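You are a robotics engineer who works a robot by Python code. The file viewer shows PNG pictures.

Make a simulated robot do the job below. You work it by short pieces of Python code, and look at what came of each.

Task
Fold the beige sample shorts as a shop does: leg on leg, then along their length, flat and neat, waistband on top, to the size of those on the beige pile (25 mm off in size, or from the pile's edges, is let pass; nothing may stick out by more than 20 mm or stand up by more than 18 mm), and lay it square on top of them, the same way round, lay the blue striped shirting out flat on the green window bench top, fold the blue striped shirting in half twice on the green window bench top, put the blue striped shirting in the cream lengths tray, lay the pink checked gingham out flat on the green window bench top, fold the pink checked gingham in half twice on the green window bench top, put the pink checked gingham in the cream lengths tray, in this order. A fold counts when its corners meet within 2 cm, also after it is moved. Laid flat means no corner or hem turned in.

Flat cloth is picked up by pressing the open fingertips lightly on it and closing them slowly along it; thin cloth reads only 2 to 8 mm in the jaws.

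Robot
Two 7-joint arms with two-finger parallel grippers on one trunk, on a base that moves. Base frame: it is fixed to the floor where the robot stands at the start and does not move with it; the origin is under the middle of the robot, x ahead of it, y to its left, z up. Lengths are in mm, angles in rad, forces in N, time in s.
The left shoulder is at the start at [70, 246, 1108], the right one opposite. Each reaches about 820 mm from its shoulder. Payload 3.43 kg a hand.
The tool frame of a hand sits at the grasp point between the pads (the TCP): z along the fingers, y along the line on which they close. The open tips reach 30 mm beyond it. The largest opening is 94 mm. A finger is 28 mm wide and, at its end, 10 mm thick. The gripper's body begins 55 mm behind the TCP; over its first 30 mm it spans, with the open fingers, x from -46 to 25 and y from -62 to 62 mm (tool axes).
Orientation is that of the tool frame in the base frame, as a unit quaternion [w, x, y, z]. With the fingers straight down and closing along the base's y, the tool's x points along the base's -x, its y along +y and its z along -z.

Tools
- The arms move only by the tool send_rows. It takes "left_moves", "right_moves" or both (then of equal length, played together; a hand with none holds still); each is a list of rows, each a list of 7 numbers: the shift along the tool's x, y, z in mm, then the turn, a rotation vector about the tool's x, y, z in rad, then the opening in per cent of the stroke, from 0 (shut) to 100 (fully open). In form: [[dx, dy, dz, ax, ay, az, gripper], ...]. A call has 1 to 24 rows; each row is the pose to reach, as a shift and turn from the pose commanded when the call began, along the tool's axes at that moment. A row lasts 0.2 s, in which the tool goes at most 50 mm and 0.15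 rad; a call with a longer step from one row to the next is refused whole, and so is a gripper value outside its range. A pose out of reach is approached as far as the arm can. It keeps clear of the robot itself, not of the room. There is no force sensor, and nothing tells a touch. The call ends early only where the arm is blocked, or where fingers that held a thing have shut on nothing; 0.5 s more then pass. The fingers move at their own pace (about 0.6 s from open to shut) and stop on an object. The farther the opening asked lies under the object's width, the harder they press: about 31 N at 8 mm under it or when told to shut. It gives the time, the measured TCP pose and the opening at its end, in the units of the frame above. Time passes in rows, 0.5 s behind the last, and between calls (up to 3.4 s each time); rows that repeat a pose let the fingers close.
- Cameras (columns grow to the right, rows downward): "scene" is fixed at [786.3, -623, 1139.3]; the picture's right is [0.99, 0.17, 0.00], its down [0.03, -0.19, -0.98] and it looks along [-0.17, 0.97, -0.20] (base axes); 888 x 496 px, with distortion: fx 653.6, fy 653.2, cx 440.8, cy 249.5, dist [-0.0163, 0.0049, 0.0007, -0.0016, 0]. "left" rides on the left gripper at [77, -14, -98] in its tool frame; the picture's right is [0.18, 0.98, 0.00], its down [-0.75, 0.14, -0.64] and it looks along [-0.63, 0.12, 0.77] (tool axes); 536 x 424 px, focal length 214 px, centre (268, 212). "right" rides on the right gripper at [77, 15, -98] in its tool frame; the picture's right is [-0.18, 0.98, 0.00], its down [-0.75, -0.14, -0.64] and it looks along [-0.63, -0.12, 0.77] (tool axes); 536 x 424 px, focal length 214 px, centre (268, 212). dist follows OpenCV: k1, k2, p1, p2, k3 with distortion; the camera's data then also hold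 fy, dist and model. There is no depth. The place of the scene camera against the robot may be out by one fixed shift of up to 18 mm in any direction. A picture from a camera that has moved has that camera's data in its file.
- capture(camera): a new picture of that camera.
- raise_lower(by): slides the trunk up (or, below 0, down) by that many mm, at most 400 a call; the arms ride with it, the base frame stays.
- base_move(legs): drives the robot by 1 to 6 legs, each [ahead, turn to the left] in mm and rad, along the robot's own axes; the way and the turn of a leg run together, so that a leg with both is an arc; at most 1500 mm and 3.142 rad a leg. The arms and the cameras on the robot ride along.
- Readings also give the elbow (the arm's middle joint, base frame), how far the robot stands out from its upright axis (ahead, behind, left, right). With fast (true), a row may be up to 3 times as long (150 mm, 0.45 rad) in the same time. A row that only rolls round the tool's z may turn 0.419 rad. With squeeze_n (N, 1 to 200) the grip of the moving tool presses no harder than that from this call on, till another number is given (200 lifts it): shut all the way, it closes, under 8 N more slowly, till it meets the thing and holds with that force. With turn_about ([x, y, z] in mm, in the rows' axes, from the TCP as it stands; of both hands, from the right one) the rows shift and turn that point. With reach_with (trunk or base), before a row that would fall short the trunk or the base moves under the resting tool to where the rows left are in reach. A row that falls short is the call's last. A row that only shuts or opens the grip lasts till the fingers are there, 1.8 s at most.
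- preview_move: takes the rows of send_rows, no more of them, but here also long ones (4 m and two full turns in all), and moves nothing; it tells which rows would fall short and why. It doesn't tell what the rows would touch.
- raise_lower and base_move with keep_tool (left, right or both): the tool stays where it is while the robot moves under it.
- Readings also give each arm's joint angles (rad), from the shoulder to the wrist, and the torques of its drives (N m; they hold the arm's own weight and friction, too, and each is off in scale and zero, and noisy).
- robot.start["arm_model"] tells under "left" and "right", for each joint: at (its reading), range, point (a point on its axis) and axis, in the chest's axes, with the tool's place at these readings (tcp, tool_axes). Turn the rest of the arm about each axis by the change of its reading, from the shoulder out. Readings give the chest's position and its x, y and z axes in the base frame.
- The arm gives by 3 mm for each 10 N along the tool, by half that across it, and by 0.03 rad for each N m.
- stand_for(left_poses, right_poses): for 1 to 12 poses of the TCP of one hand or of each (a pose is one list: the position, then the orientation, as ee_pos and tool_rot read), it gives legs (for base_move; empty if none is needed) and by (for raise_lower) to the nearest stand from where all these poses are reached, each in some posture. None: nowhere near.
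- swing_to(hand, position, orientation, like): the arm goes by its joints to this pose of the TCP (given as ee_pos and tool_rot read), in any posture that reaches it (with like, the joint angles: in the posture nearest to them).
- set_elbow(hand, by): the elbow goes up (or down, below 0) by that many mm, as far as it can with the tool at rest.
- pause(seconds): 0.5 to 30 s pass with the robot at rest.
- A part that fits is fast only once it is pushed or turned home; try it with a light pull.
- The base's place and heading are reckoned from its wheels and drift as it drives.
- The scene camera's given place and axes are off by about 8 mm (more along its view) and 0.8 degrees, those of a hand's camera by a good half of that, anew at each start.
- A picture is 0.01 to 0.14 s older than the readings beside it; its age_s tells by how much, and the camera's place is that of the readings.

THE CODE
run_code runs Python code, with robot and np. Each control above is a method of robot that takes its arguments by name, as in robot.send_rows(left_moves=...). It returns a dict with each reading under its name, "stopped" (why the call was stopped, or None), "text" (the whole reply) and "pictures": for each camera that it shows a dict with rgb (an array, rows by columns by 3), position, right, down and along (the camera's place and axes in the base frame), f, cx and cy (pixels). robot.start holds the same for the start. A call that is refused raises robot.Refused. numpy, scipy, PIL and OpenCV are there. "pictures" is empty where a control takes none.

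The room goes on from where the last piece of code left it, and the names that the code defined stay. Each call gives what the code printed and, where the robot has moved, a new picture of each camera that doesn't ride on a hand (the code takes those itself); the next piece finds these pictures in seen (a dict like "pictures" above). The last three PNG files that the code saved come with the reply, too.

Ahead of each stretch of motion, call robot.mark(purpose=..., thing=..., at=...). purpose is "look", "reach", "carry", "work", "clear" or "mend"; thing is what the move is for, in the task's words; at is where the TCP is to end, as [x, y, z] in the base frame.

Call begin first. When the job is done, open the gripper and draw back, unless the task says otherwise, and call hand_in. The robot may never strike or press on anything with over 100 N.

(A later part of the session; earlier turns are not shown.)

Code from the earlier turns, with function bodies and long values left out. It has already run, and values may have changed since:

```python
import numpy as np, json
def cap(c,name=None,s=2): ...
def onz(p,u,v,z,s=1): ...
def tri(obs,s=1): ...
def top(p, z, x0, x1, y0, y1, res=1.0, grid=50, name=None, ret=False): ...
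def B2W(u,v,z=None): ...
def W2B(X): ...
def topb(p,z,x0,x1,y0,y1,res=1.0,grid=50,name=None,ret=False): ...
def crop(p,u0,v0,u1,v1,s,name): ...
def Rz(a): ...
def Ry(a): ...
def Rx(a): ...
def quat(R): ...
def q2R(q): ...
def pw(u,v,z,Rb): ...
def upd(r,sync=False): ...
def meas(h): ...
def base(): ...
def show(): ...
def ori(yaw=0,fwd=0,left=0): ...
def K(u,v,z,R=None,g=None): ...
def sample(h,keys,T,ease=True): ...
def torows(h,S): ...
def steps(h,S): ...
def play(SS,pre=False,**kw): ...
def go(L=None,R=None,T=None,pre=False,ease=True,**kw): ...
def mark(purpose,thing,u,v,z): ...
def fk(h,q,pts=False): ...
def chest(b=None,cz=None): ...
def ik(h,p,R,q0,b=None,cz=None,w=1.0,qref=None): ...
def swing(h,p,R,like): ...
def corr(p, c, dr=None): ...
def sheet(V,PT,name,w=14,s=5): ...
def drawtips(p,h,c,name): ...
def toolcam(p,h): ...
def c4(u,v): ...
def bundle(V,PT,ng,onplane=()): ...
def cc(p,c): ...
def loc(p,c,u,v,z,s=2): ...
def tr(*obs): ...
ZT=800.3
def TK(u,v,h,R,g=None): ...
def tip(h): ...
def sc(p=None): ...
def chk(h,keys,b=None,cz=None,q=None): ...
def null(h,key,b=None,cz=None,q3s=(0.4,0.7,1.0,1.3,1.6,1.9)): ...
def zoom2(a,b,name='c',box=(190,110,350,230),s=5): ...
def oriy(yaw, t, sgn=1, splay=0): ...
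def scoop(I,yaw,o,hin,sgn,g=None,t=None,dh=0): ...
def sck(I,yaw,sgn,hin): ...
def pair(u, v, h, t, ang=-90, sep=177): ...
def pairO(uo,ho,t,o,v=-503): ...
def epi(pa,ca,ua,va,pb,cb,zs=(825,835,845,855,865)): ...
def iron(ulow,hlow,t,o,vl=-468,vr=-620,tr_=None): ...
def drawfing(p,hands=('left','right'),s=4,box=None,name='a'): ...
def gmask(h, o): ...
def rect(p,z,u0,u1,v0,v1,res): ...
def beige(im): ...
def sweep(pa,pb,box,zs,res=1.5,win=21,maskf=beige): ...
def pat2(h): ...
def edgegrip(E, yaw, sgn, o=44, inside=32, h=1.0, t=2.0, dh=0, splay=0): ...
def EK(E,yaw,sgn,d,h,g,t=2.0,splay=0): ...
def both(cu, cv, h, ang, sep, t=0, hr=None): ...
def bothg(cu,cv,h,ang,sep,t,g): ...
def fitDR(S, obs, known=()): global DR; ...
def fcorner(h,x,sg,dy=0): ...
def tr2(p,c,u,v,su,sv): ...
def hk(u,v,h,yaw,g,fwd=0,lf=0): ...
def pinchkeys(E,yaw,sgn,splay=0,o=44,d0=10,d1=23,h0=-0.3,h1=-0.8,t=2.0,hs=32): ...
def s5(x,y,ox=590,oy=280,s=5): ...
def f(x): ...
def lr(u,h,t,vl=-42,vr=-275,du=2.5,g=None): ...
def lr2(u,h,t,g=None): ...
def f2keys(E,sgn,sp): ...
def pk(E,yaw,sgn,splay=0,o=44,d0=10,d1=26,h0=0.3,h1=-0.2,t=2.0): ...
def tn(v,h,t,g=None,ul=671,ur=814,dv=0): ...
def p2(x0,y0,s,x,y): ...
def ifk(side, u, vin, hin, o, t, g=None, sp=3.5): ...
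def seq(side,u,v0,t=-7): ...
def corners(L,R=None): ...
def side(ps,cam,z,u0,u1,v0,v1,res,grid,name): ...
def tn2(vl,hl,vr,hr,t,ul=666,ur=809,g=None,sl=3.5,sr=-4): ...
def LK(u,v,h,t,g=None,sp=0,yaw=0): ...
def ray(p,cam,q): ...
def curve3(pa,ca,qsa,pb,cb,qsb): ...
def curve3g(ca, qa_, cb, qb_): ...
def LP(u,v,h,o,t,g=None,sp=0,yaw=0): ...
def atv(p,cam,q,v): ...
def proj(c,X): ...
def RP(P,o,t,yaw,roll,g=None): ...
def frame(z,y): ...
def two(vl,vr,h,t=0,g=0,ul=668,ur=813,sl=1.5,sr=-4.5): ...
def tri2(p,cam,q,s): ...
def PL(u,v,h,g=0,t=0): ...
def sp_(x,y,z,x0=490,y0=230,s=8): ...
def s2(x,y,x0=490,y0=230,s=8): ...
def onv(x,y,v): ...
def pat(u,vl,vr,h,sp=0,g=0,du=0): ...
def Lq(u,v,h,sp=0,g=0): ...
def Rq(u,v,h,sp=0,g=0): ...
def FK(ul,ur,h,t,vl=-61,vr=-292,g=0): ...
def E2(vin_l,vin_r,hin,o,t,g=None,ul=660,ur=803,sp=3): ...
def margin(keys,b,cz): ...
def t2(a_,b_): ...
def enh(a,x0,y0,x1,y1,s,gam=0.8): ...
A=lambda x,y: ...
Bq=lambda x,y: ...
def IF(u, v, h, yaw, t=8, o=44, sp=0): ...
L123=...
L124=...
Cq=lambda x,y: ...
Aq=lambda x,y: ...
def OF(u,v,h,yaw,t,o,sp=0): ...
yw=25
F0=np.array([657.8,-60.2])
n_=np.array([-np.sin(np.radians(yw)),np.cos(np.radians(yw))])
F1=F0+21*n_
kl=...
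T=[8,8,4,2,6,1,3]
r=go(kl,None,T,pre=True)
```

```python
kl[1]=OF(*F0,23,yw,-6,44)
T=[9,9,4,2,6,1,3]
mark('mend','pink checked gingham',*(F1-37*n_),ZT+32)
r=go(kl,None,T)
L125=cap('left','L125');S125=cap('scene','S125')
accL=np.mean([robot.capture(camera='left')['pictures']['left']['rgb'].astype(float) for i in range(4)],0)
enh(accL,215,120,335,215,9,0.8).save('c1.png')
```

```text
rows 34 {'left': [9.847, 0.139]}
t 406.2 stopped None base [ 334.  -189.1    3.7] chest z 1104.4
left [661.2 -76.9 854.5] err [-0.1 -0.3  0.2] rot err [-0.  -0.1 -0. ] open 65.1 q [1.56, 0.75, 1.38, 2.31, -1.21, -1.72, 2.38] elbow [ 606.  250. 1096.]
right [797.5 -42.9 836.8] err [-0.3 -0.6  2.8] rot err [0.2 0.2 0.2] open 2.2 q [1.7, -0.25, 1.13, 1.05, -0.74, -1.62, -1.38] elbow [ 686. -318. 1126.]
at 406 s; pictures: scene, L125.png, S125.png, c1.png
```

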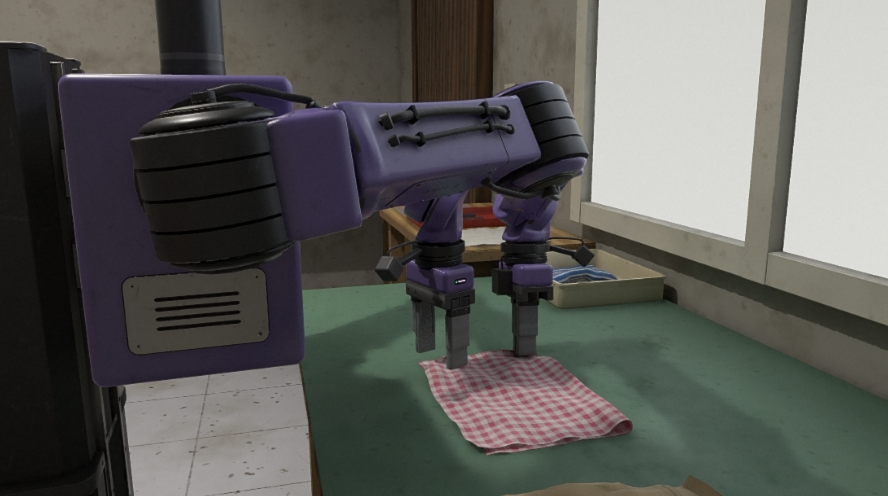

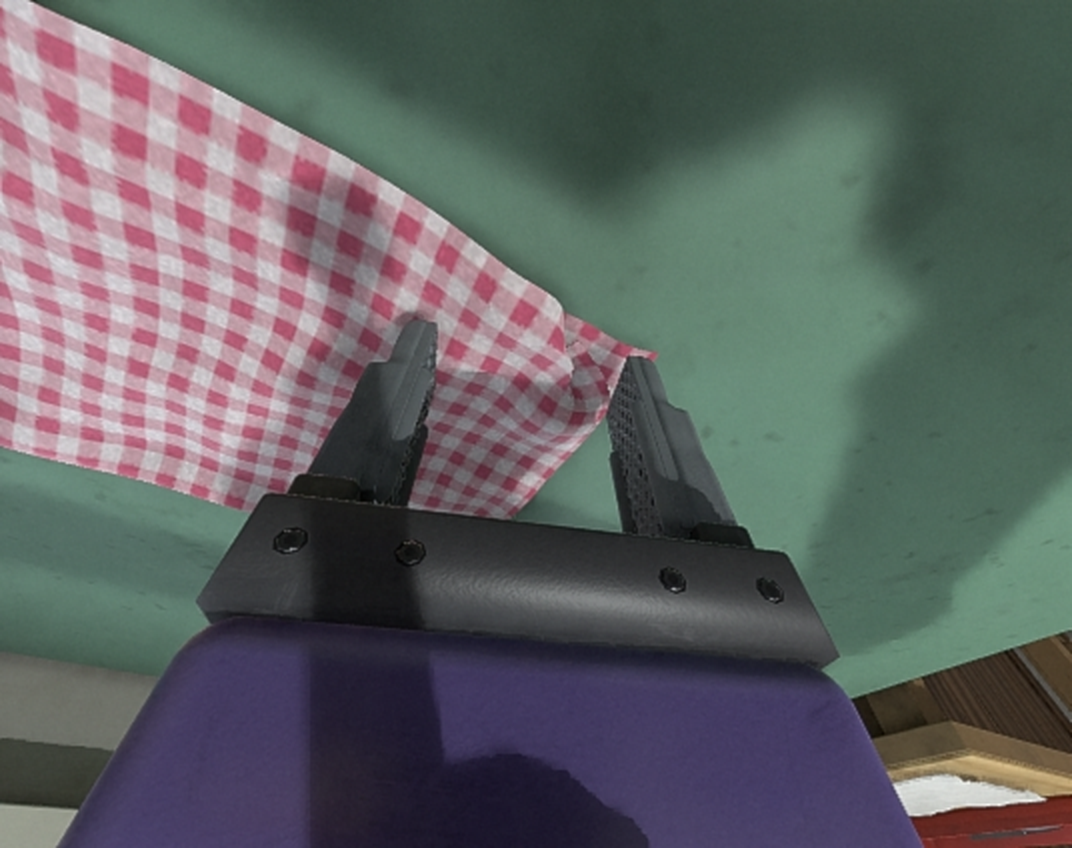

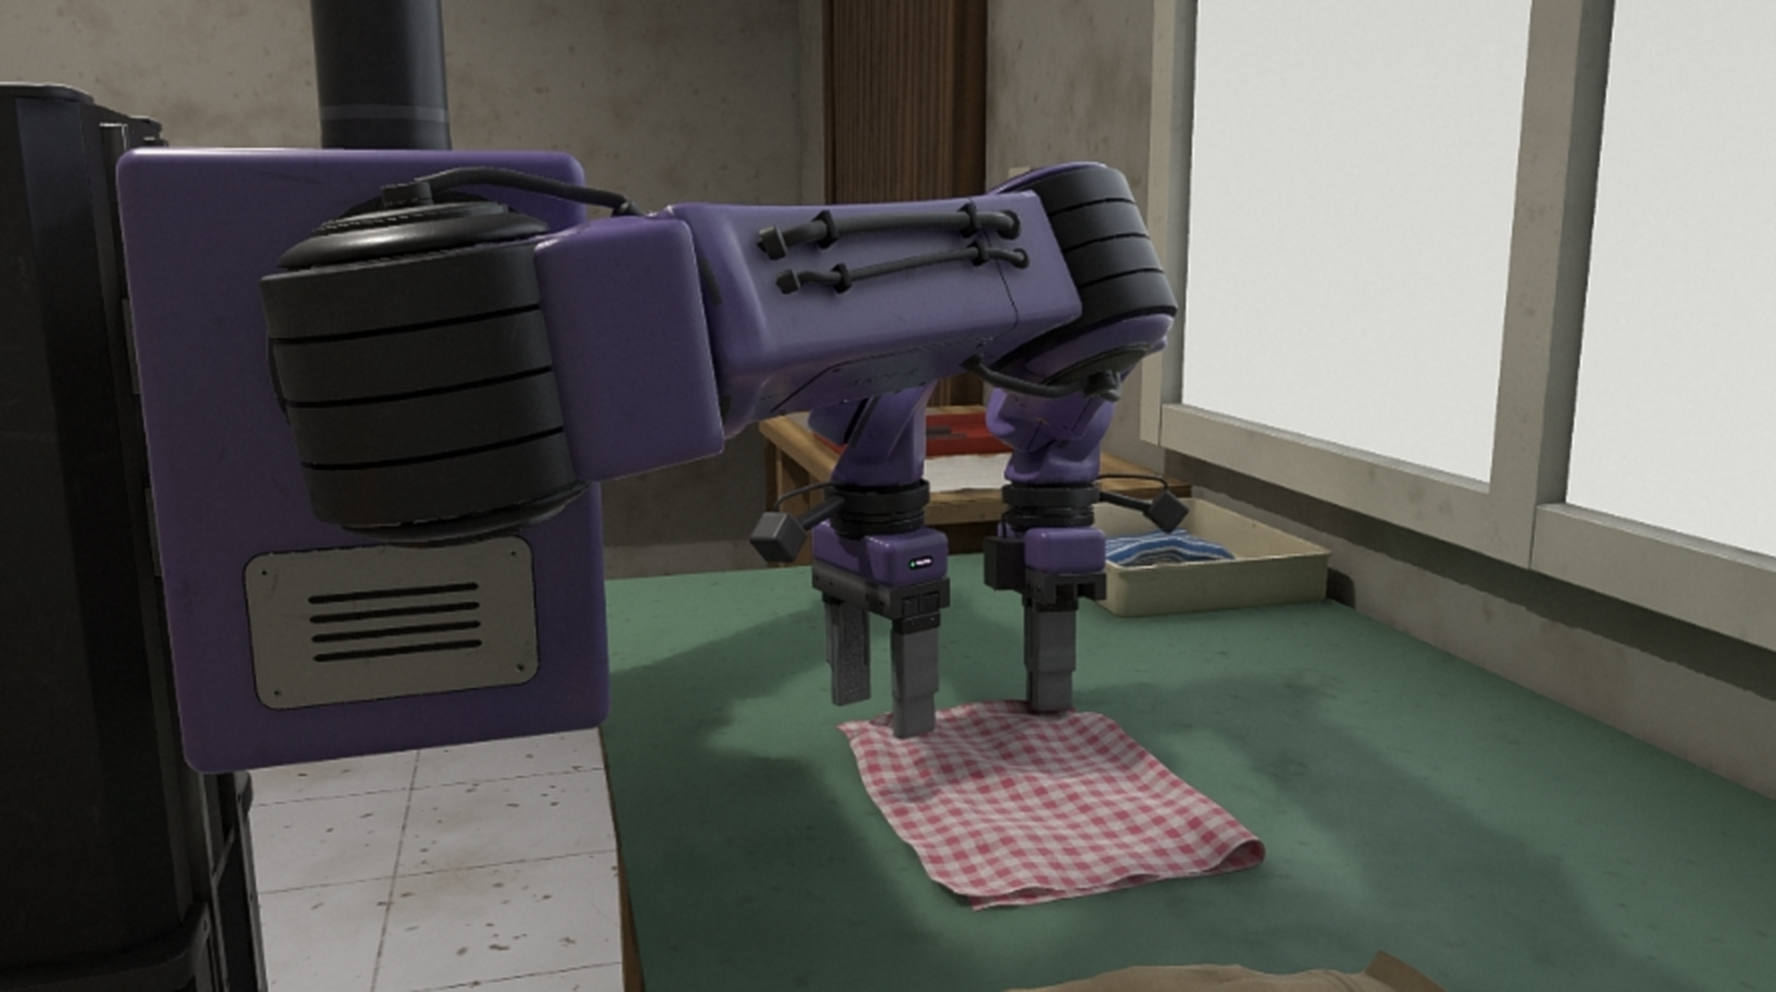

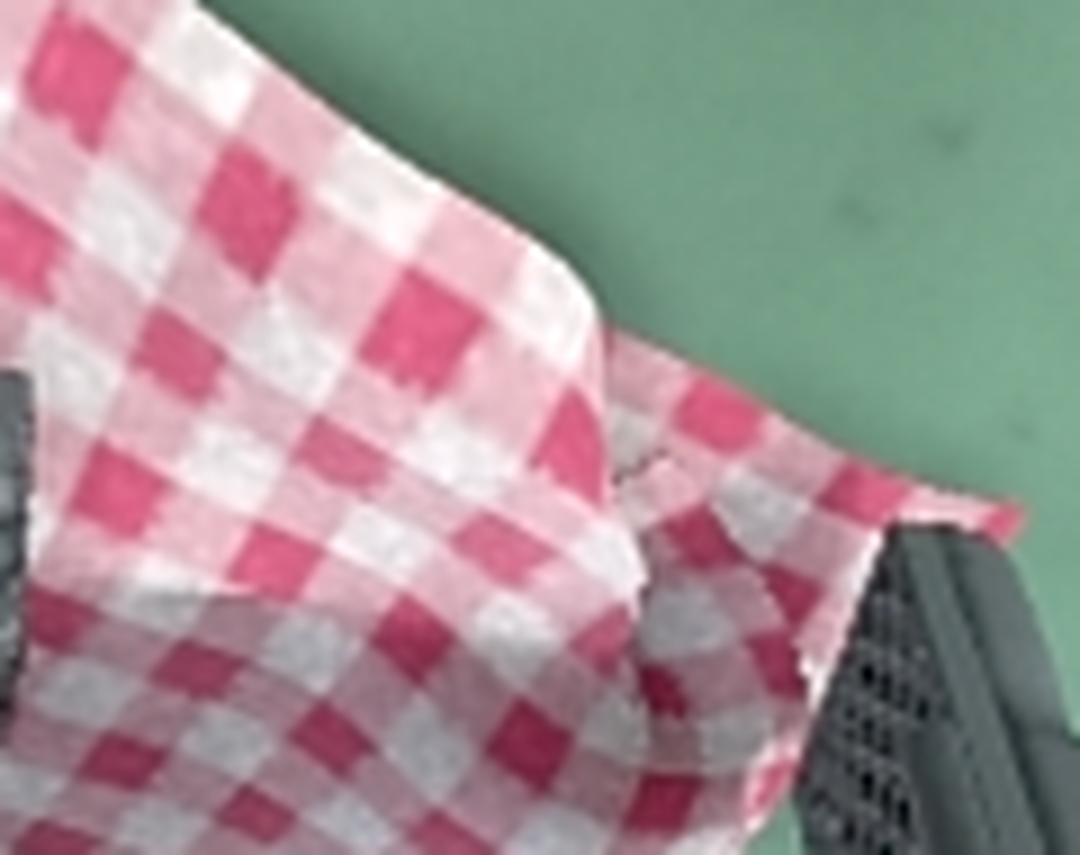

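```python
for q in [(660,460),(615,490),(700,535),(760,570),(805,670),(605,330),(610,500),(645,580),(640,650),(650,740),(1025,512)]:
    print(q,loc(L125,'left',*p2(215,120,9,*q),ZT+4),loc(L125,'left',*p2(215,120,9,*q),ZT+11))
R125=cap('right','R125');crop(S125,405,335,565,395,7,'c3')
```

```text
(660, 460) [651.4 -62.  804.3] [648.3 -64.7 811.3]
(615, 490) [656.  -63.7 804.3] [652.6 -66.3 811.3]
(700, 535) [655.9 -54.6 804.3] [652.6 -57.6 811.3]
(760, 570) [656.2 -47.7 804.3] [652.8 -51.  811.3]
(805, 670) [663.2 -37.3 804.3] [659.5 -41.1 811.3]
(605, 330) [643.5 -72.9 804.3] [640.8 -75.1 811.3]
(610, 500) [657.1 -63.6 804.3] [653.7 -66.1 811.3]
(645, 580) [662.5 -56.1 804.3] [658.9 -59.1 811.3]
(640, 650) [669.3 -52.1 804.3] [665.4 -55.3 811.3]
(650, 740) [677.9 -45.2 804.3] [673.5 -48.7 811.3]
(1025, 512) [639.  -31.  804.3] [636.5 -35.1 811.3]
at 406 s; pictures: R125.png, c3.png
```

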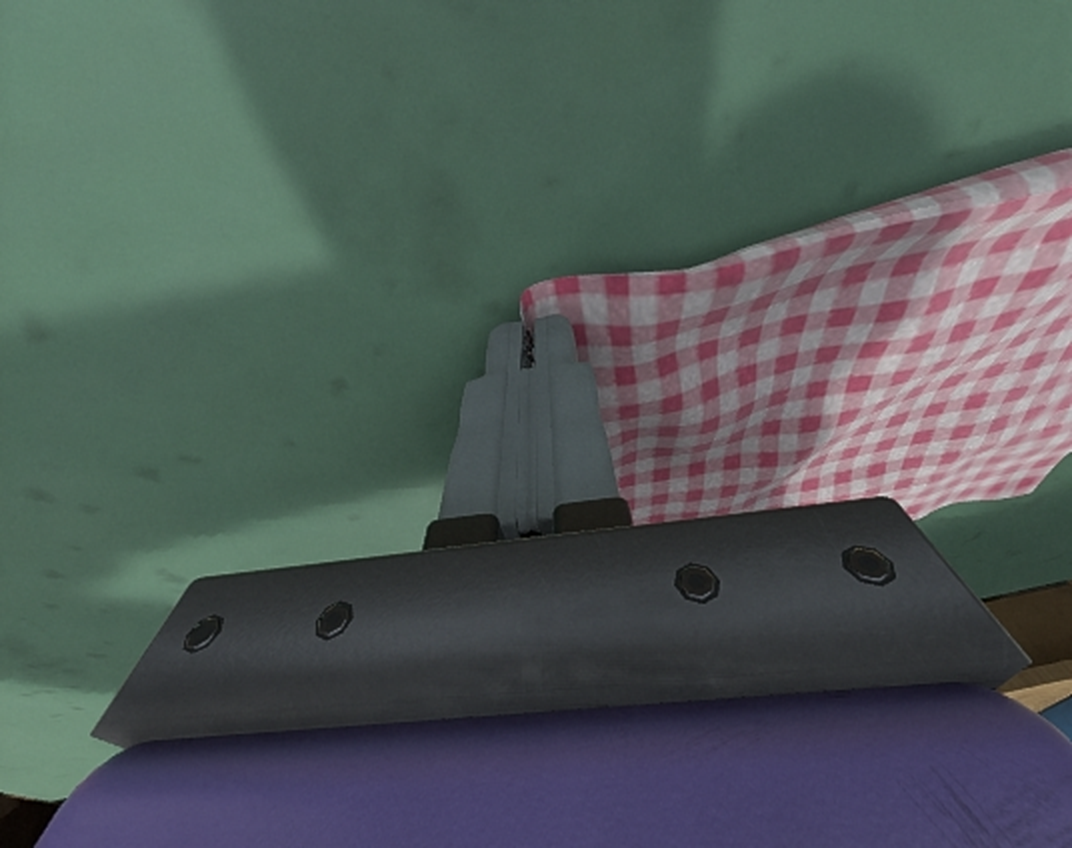

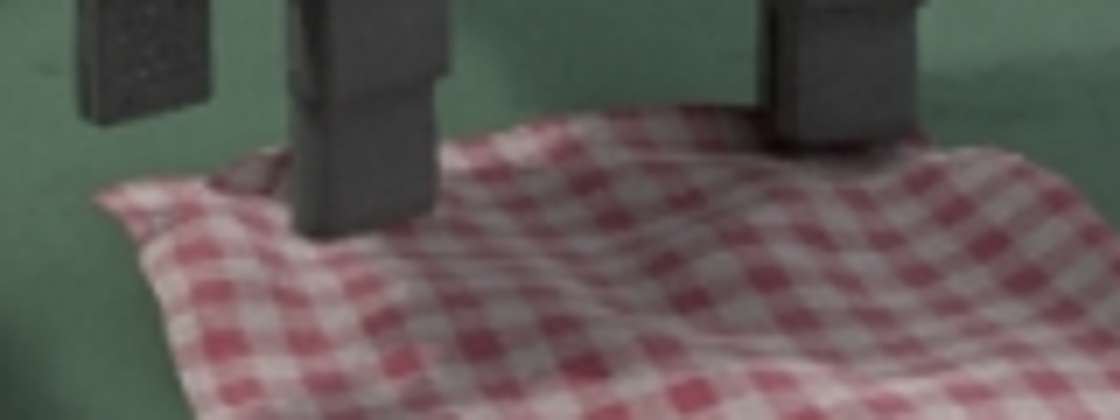

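```python
yw=37;n_=np.array([-np.sin(np.radians(yw)),np.cos(np.radians(yw))]);a_=np.array([n_[1],-n_[0]])
F0=np.array([653.0,-65.2])+7*a_+5*n_;F1=F0+34*n_;print(F0,F1)
kl=[OF(*(F0+2*n_),17,yw,-6,40,3),OF(*F0,3.2,yw,-5,38,3),OF(*F0,1.7,yw,0.2,38,3)]
T=[4,3,2]
k2=[OF(*F1,1.7,yw,0.1,72,3)]
r=go(kl+k2,None,T+[9],pre=True)
if 'short' not in r['text']:
    mark('mend','pink checked gingham',*(F1-41*n_),ZT+32)
    r=go(kl,None,T);L126=cap('left','L126')
    r=go(k2,None,[9],ease=False);L127=cap('left','L127');S127=cap('scene','S127')
    crop(L126,215,120,335,215,9,'c1');crop(L127,235,120,355,215,9,'c2')
```

```text
[655.58137345 -56.99411729] [635.11966267 -29.84050995]
rows 18 {'left': [5.912, 0.103]}
every row is in reach
rows 9 {'left': [5.912, 0.103]}
t 408.4 stopped None base [ 334.  -189.1    3.7] chest z 1102.3
left [668.7 -77.4 833. ] err [-0.1 -0.2  1.1] rot err [-0.1 -0.3 -0.1] open 37.3 q [1.57, 0.71, 1.31, 2.27, -1.28, -1.68, 2.68] elbow [ 613.  241. 1094.]
right [797.5 -42.9 836.7] err [-0.3 -0.6  2.7] rot err [0.3 0.1 0.2] open 2.2 q [1.7, -0.25, 1.13, 1.06, -0.74, -1.62, -1.38] elbow [ 686. -318. 1125.]
rows 9 {'left': [1.895, 0.0]}
t 410.6 stopped None base [ 334.  -189.1    3.7] chest z 1102.9
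left [658.9 -63.8 832.5] err [ 0.3 -0.3  0.6] rot err [-0.4 -0.3  0. ] open 71.8 q [1.55, 0.78, 1.31, 2.33, -1.31, -1.68, 2.67] elbow [ 600.  256. 1091.]
right [797.5 -42.9 836.7] err [-0.3 -0.6  2.7] rot err [0.2 0.1 0.2] open 2.2 q [1.7, -0.25, 1.13, 1.06, -0.74, -1.62, -1.38] elbow [ 686. -318. 1126.]
at 411 s; pictures: scene, S127.png, c1.png, c2.png
```

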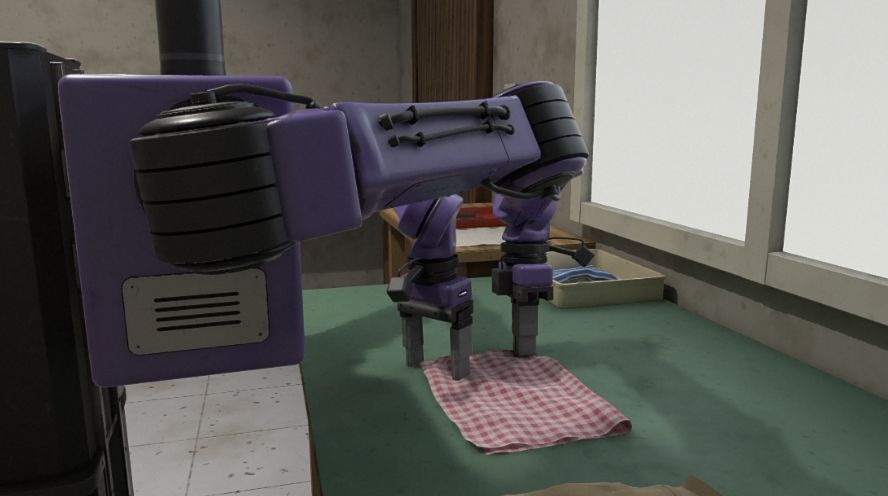

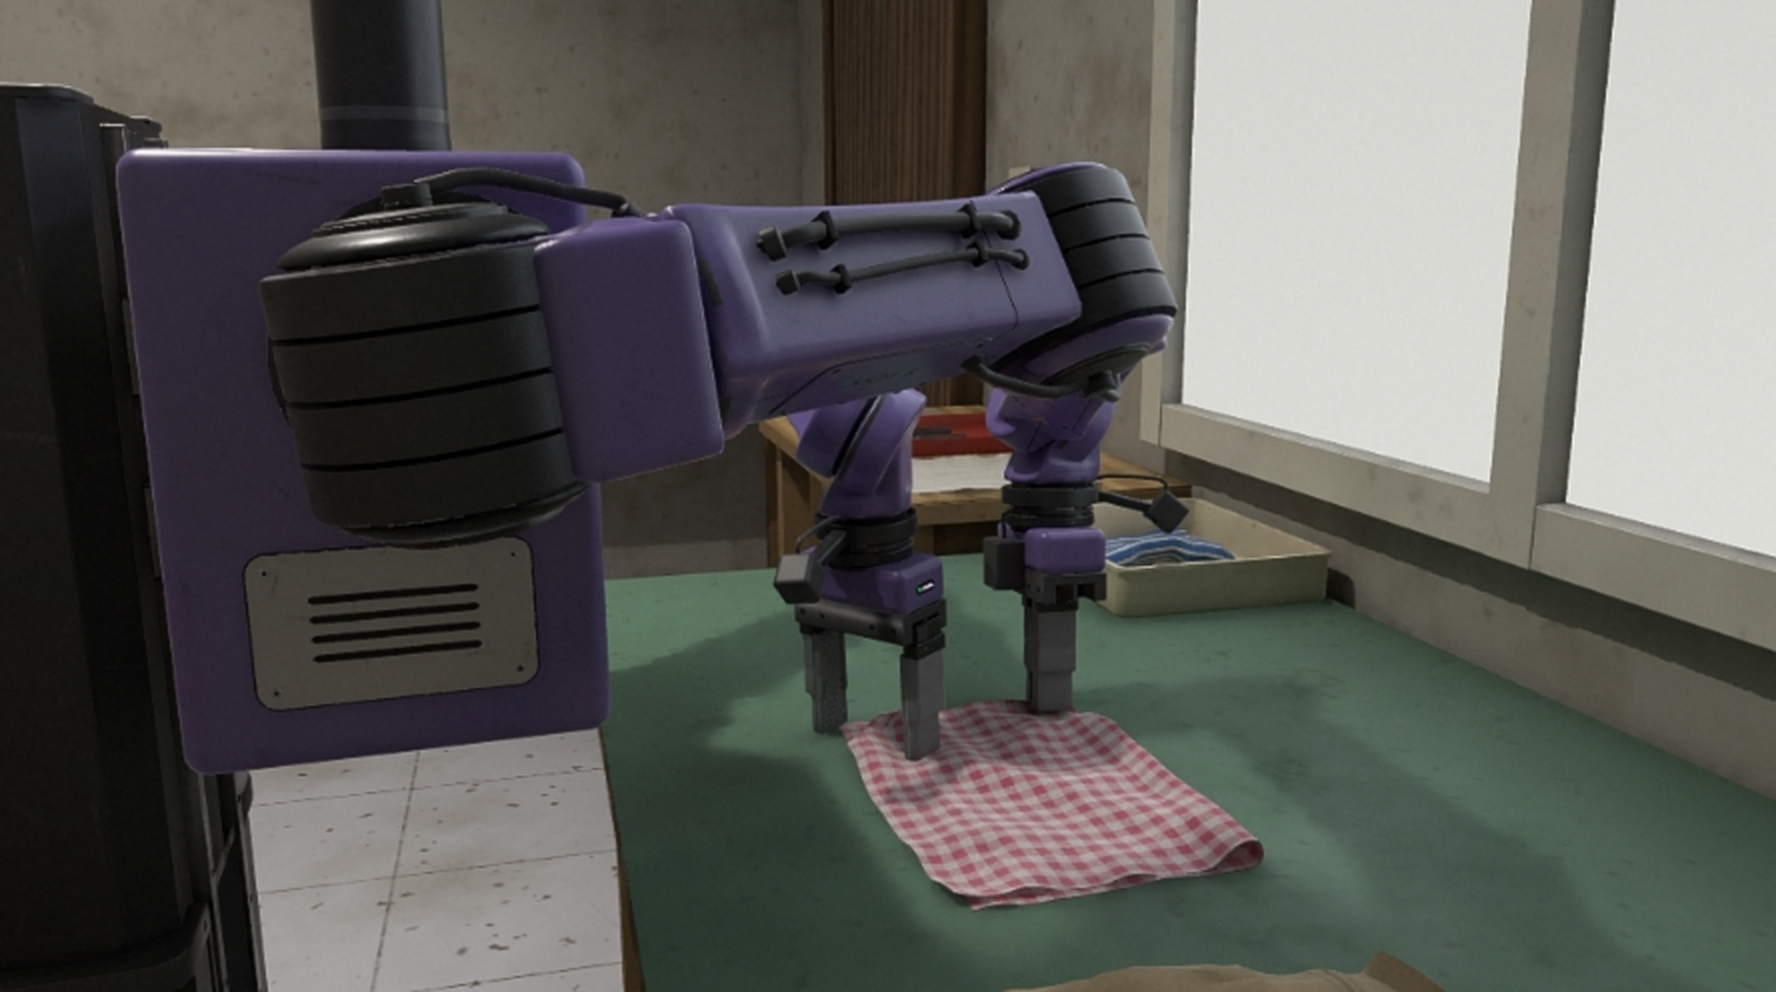

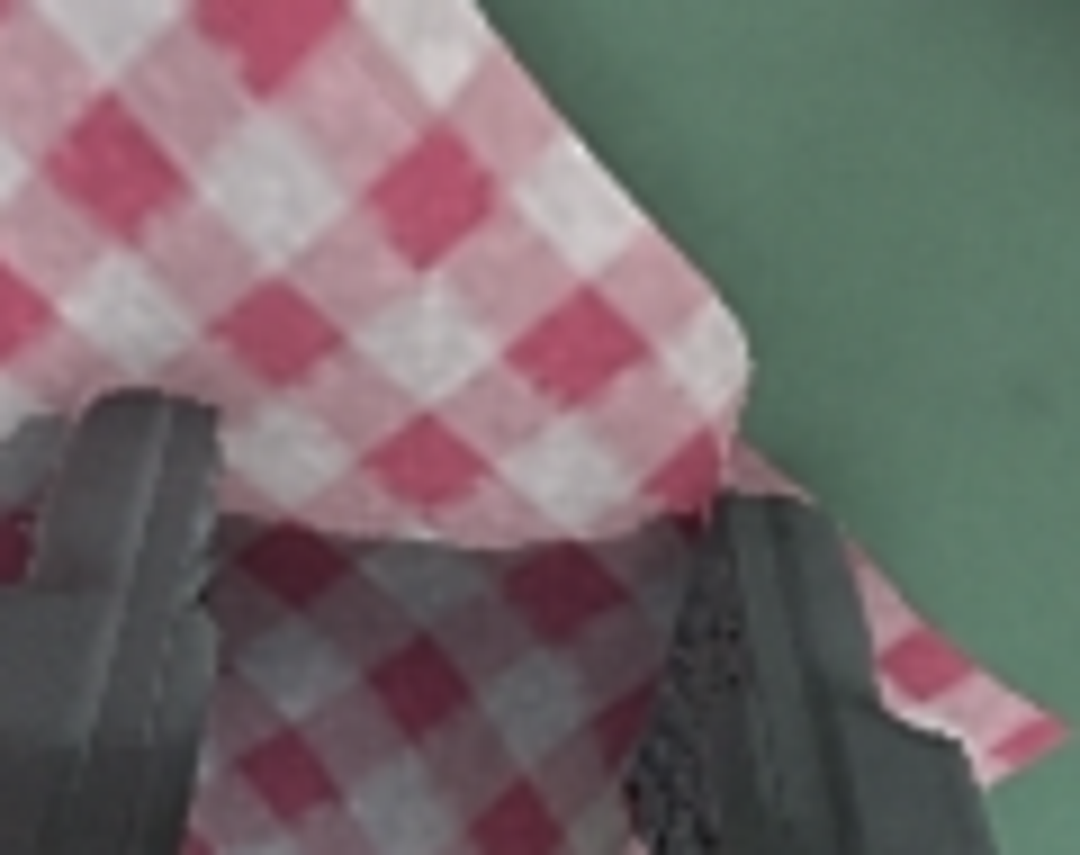

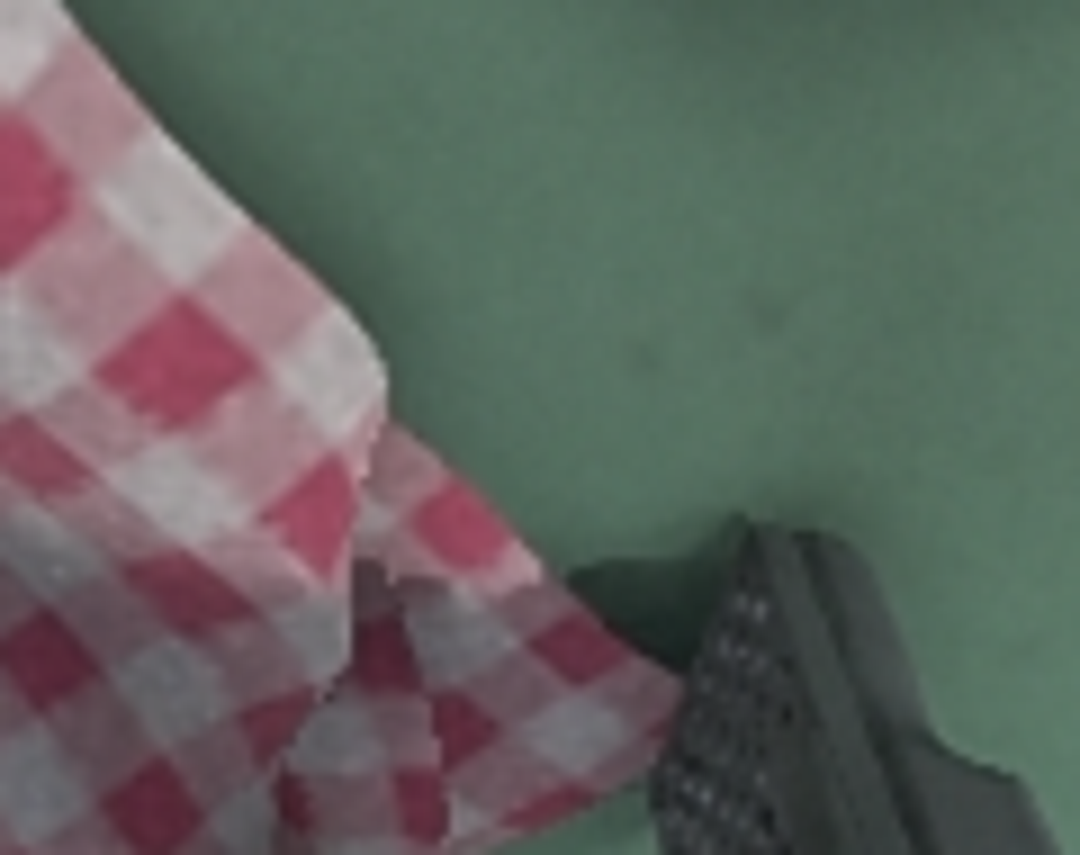

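```python
An=F0-48*n_   # anchor fingertip centre
F0b=F0+1.0*n_+1.5*a_
kl=[IF(*An,2.6,yw,9,70,3),IF(*(An+1.0*n_+1.5*a_),4.0,yw,13,38,2),OF(*F0b,2.0,yw,0,38,1),OF(*F0b,-1.8,yw,0,38,1)]
T=[2,5,3,2]
k2=[OF(*(F0b+12*n_),-1.8,yw,0,50,1)]
r=go(kl+k2,None,T+[4],pre=True)
if 'short' not in r['text']:
    mark('mend','pink checked gingham',*(F0b-18*n_),ZT+30)
    r=go(kl,None,T);L128=cap('left','L128')
    r=go(k2,None,[4],ease=False);L129=cap('left','L129');S129=cap('scene','S129')
    crop(L128,215,120,335,215,9,'c1');crop(L129,215,120,335,215,9,'c2');crop(S129,405,335,565,395,7,'c3')
```

```text
rows 16 {'left': [4.777, 0.104]}
every row is in reach
rows 12 {'left': [4.777, 0.104]}
t 413.3 stopped None base [ 334.1 -189.1    3.7] chest z 1103.1
left [670.2 -75.4 832.5] err [-0.  -0.7  4. ] rot err [ 0.2 -0.  -0.3] open 38.1 q [1.5, 0.74, 1.37, 2.26, -1.26, -1.71, 2.64] elbow [ 607.  247. 1080.]
right [797.4 -42.9 836.8] err [-0.4 -0.5  2.8] rot err [0.2 0.1 0.2] open 2.2 q [1.7, -0.25, 1.13, 1.06, -0.74, -1.62, -1.38] elbow [ 686. -318. 1126.]
rows 4 {'left': [1.5, 0.0]}
t 414.4 stopped None base [ 334.1 -189.1    3.7] chest z 1103.0
left [667.5 -71.7 832.5] err [ 0.9 -1.7  4. ] rot err [ 0.1 -0.3  0.1] open 48.9 q [1.5, 0.76, 1.36, 2.28, -1.27, -1.7, 2.64] elbow [ 603.  252. 1081.]
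right [797.3 -43.1 836.7] err [-0.5 -0.7  2.7] rot err [0.3 0.1 0.2] open 2.2 q [1.7, -0.25, 1.13, 1.06, -0.74, -1.62, -1.38] elbow [ 686. -318. 1126.]
at 414 s; pictures: scene, c1.png, c2.png, c3.png
```

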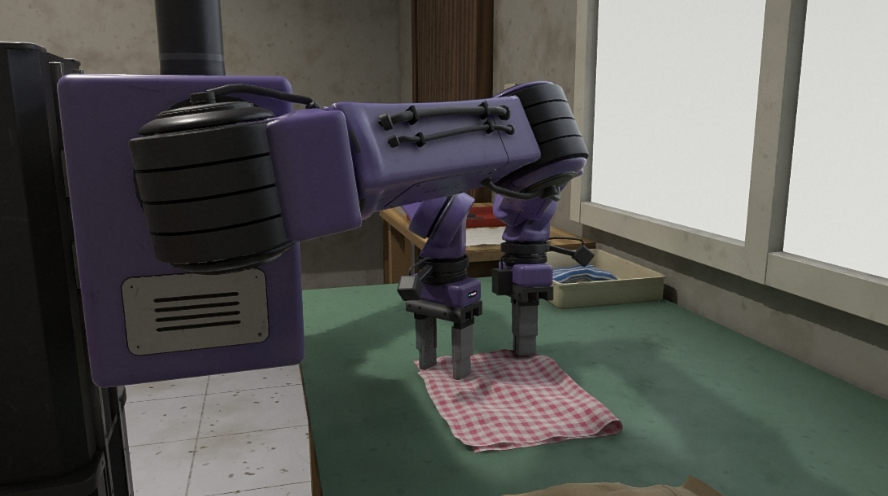

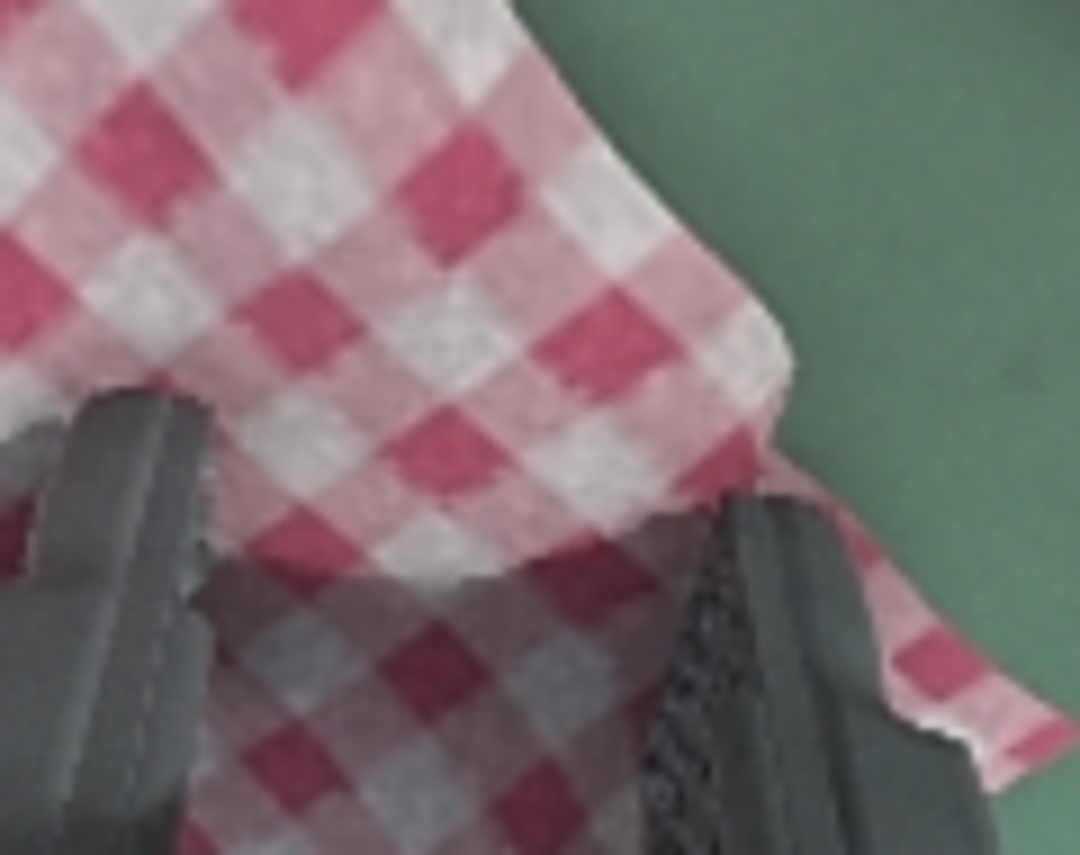

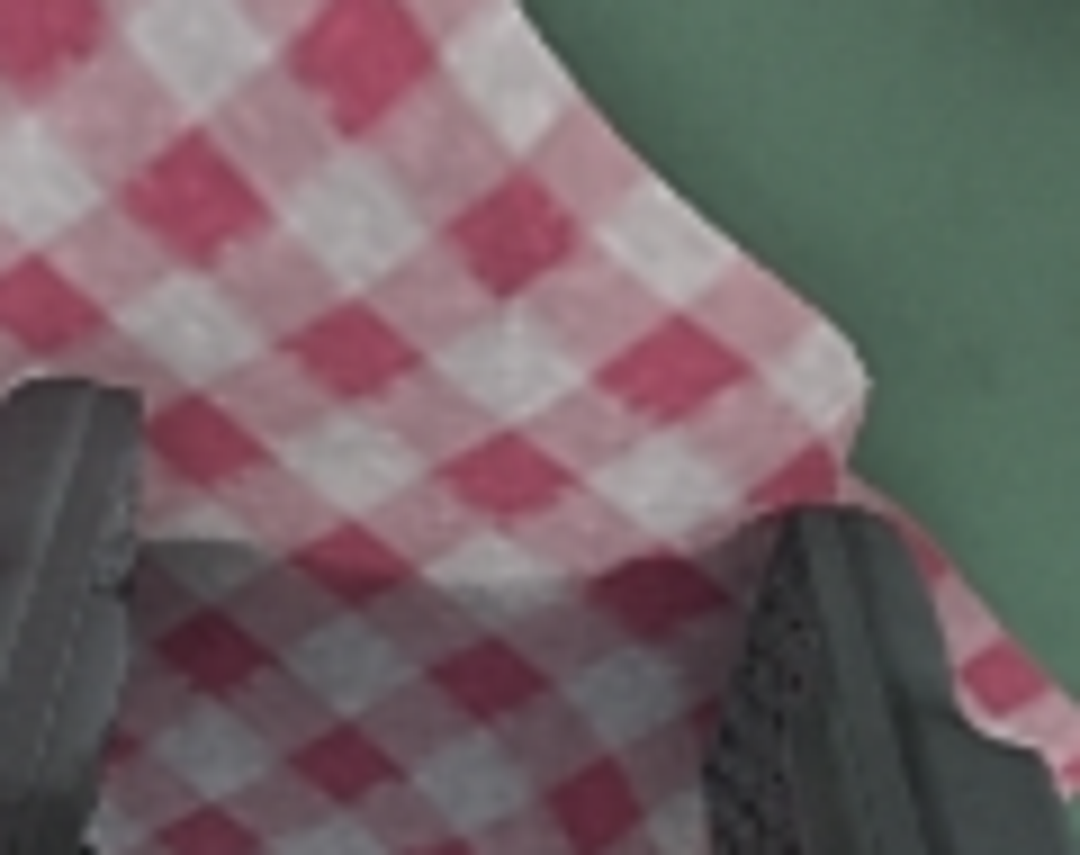

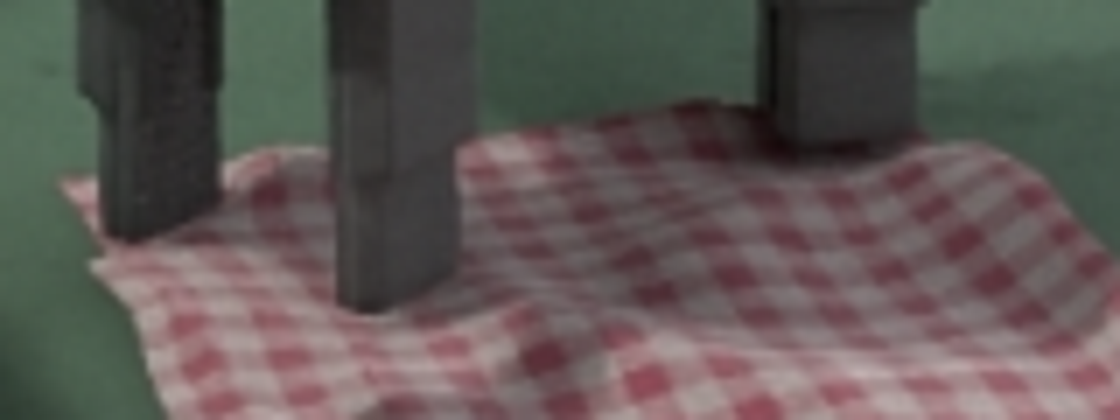

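```python
pm=tip('left')
kl=[TK(pm[0],pm[1],14,oriy(35,0,1,1),48),TK(pm[0]-8,pm[1]-4,30,oriy(-10,0,1,1),42),TK(641,-82,28,oriy(-90,0,1,0),38)]
T=[3,7,11]
r=go(kl,None,T,pre=True)
if 'short' not in r['text'] and steps('left',sample('left',kl,T))[1]<0.15:
    mark('mend','pink checked gingham',641,-82,ZT+58)
    r=go(kl,None,T)
    L130=cap('left','L130');S130=cap('scene','S130')
    accL=np.mean([robot.capture(camera='left')['pictures']['left']['rgb'].astype(float) for i in range(4)],0)
    enh(accL,225,100,345,200,9,0.8).save('c1.png')
```

```text
rows 21 {'left': [6.2, 0.152]}
every row is in reach
at 414 s; pictures: scene
```

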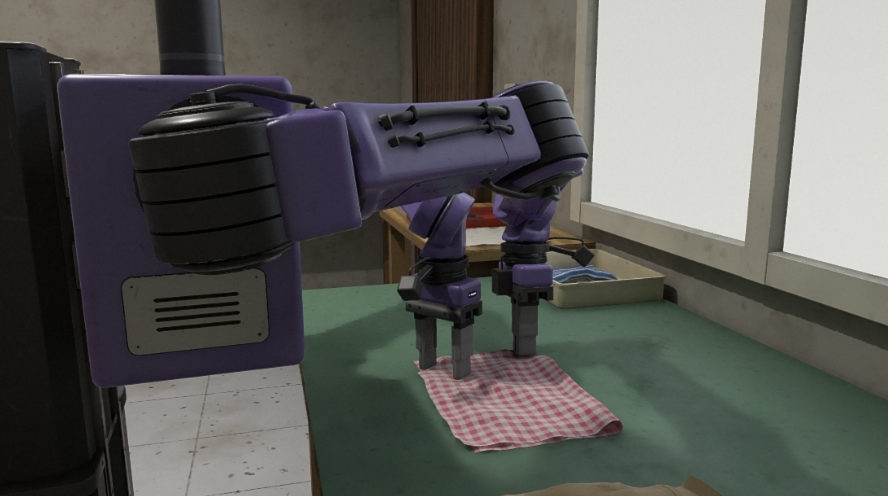

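```python
T=[3,7,12]
if steps('left',sample('left',kl,T))[1]<0.15:
    mark('mend','pink checked gingham',641,-82,ZT+58)
    r=go(kl,None,T)
    L130=cap('left','L130');S130=cap('scene','S130')
    accL=np.mean([robot.capture(camera='left')['pictures']['left']['rgb'].astype(float) for i in range(4)],0)
    enh(accL,225,100,345,200,9,0.8).save('c1.png')
```

```text
rows 22 {'left': [6.2, 0.143]}
t 419.5 stopped None base [ 334.  -189.1    3.7] chest z 1103.3
left [641.1 -82.  858.8] err [0.1 0.  0.5] rot err [-0.2  0.1  0.3] open 37.3 q [1.32, 0.76, 1.6, 2.36, -1.17, -1.94, 0.59] elbow [ 597.  252. 1047.]
right [797.5 -42.9 836.7] err [-0.3 -0.6  2.7] rot err [0.2 0.1 0.2] open 2.2 q [1.7, -0.25, 1.13, 1.06, -0.74, -1.62, -1.38] elbow [ 686. -318. 1126.]
at 420 s; pictures: scene, L130.png, S130.png, c1.png
```

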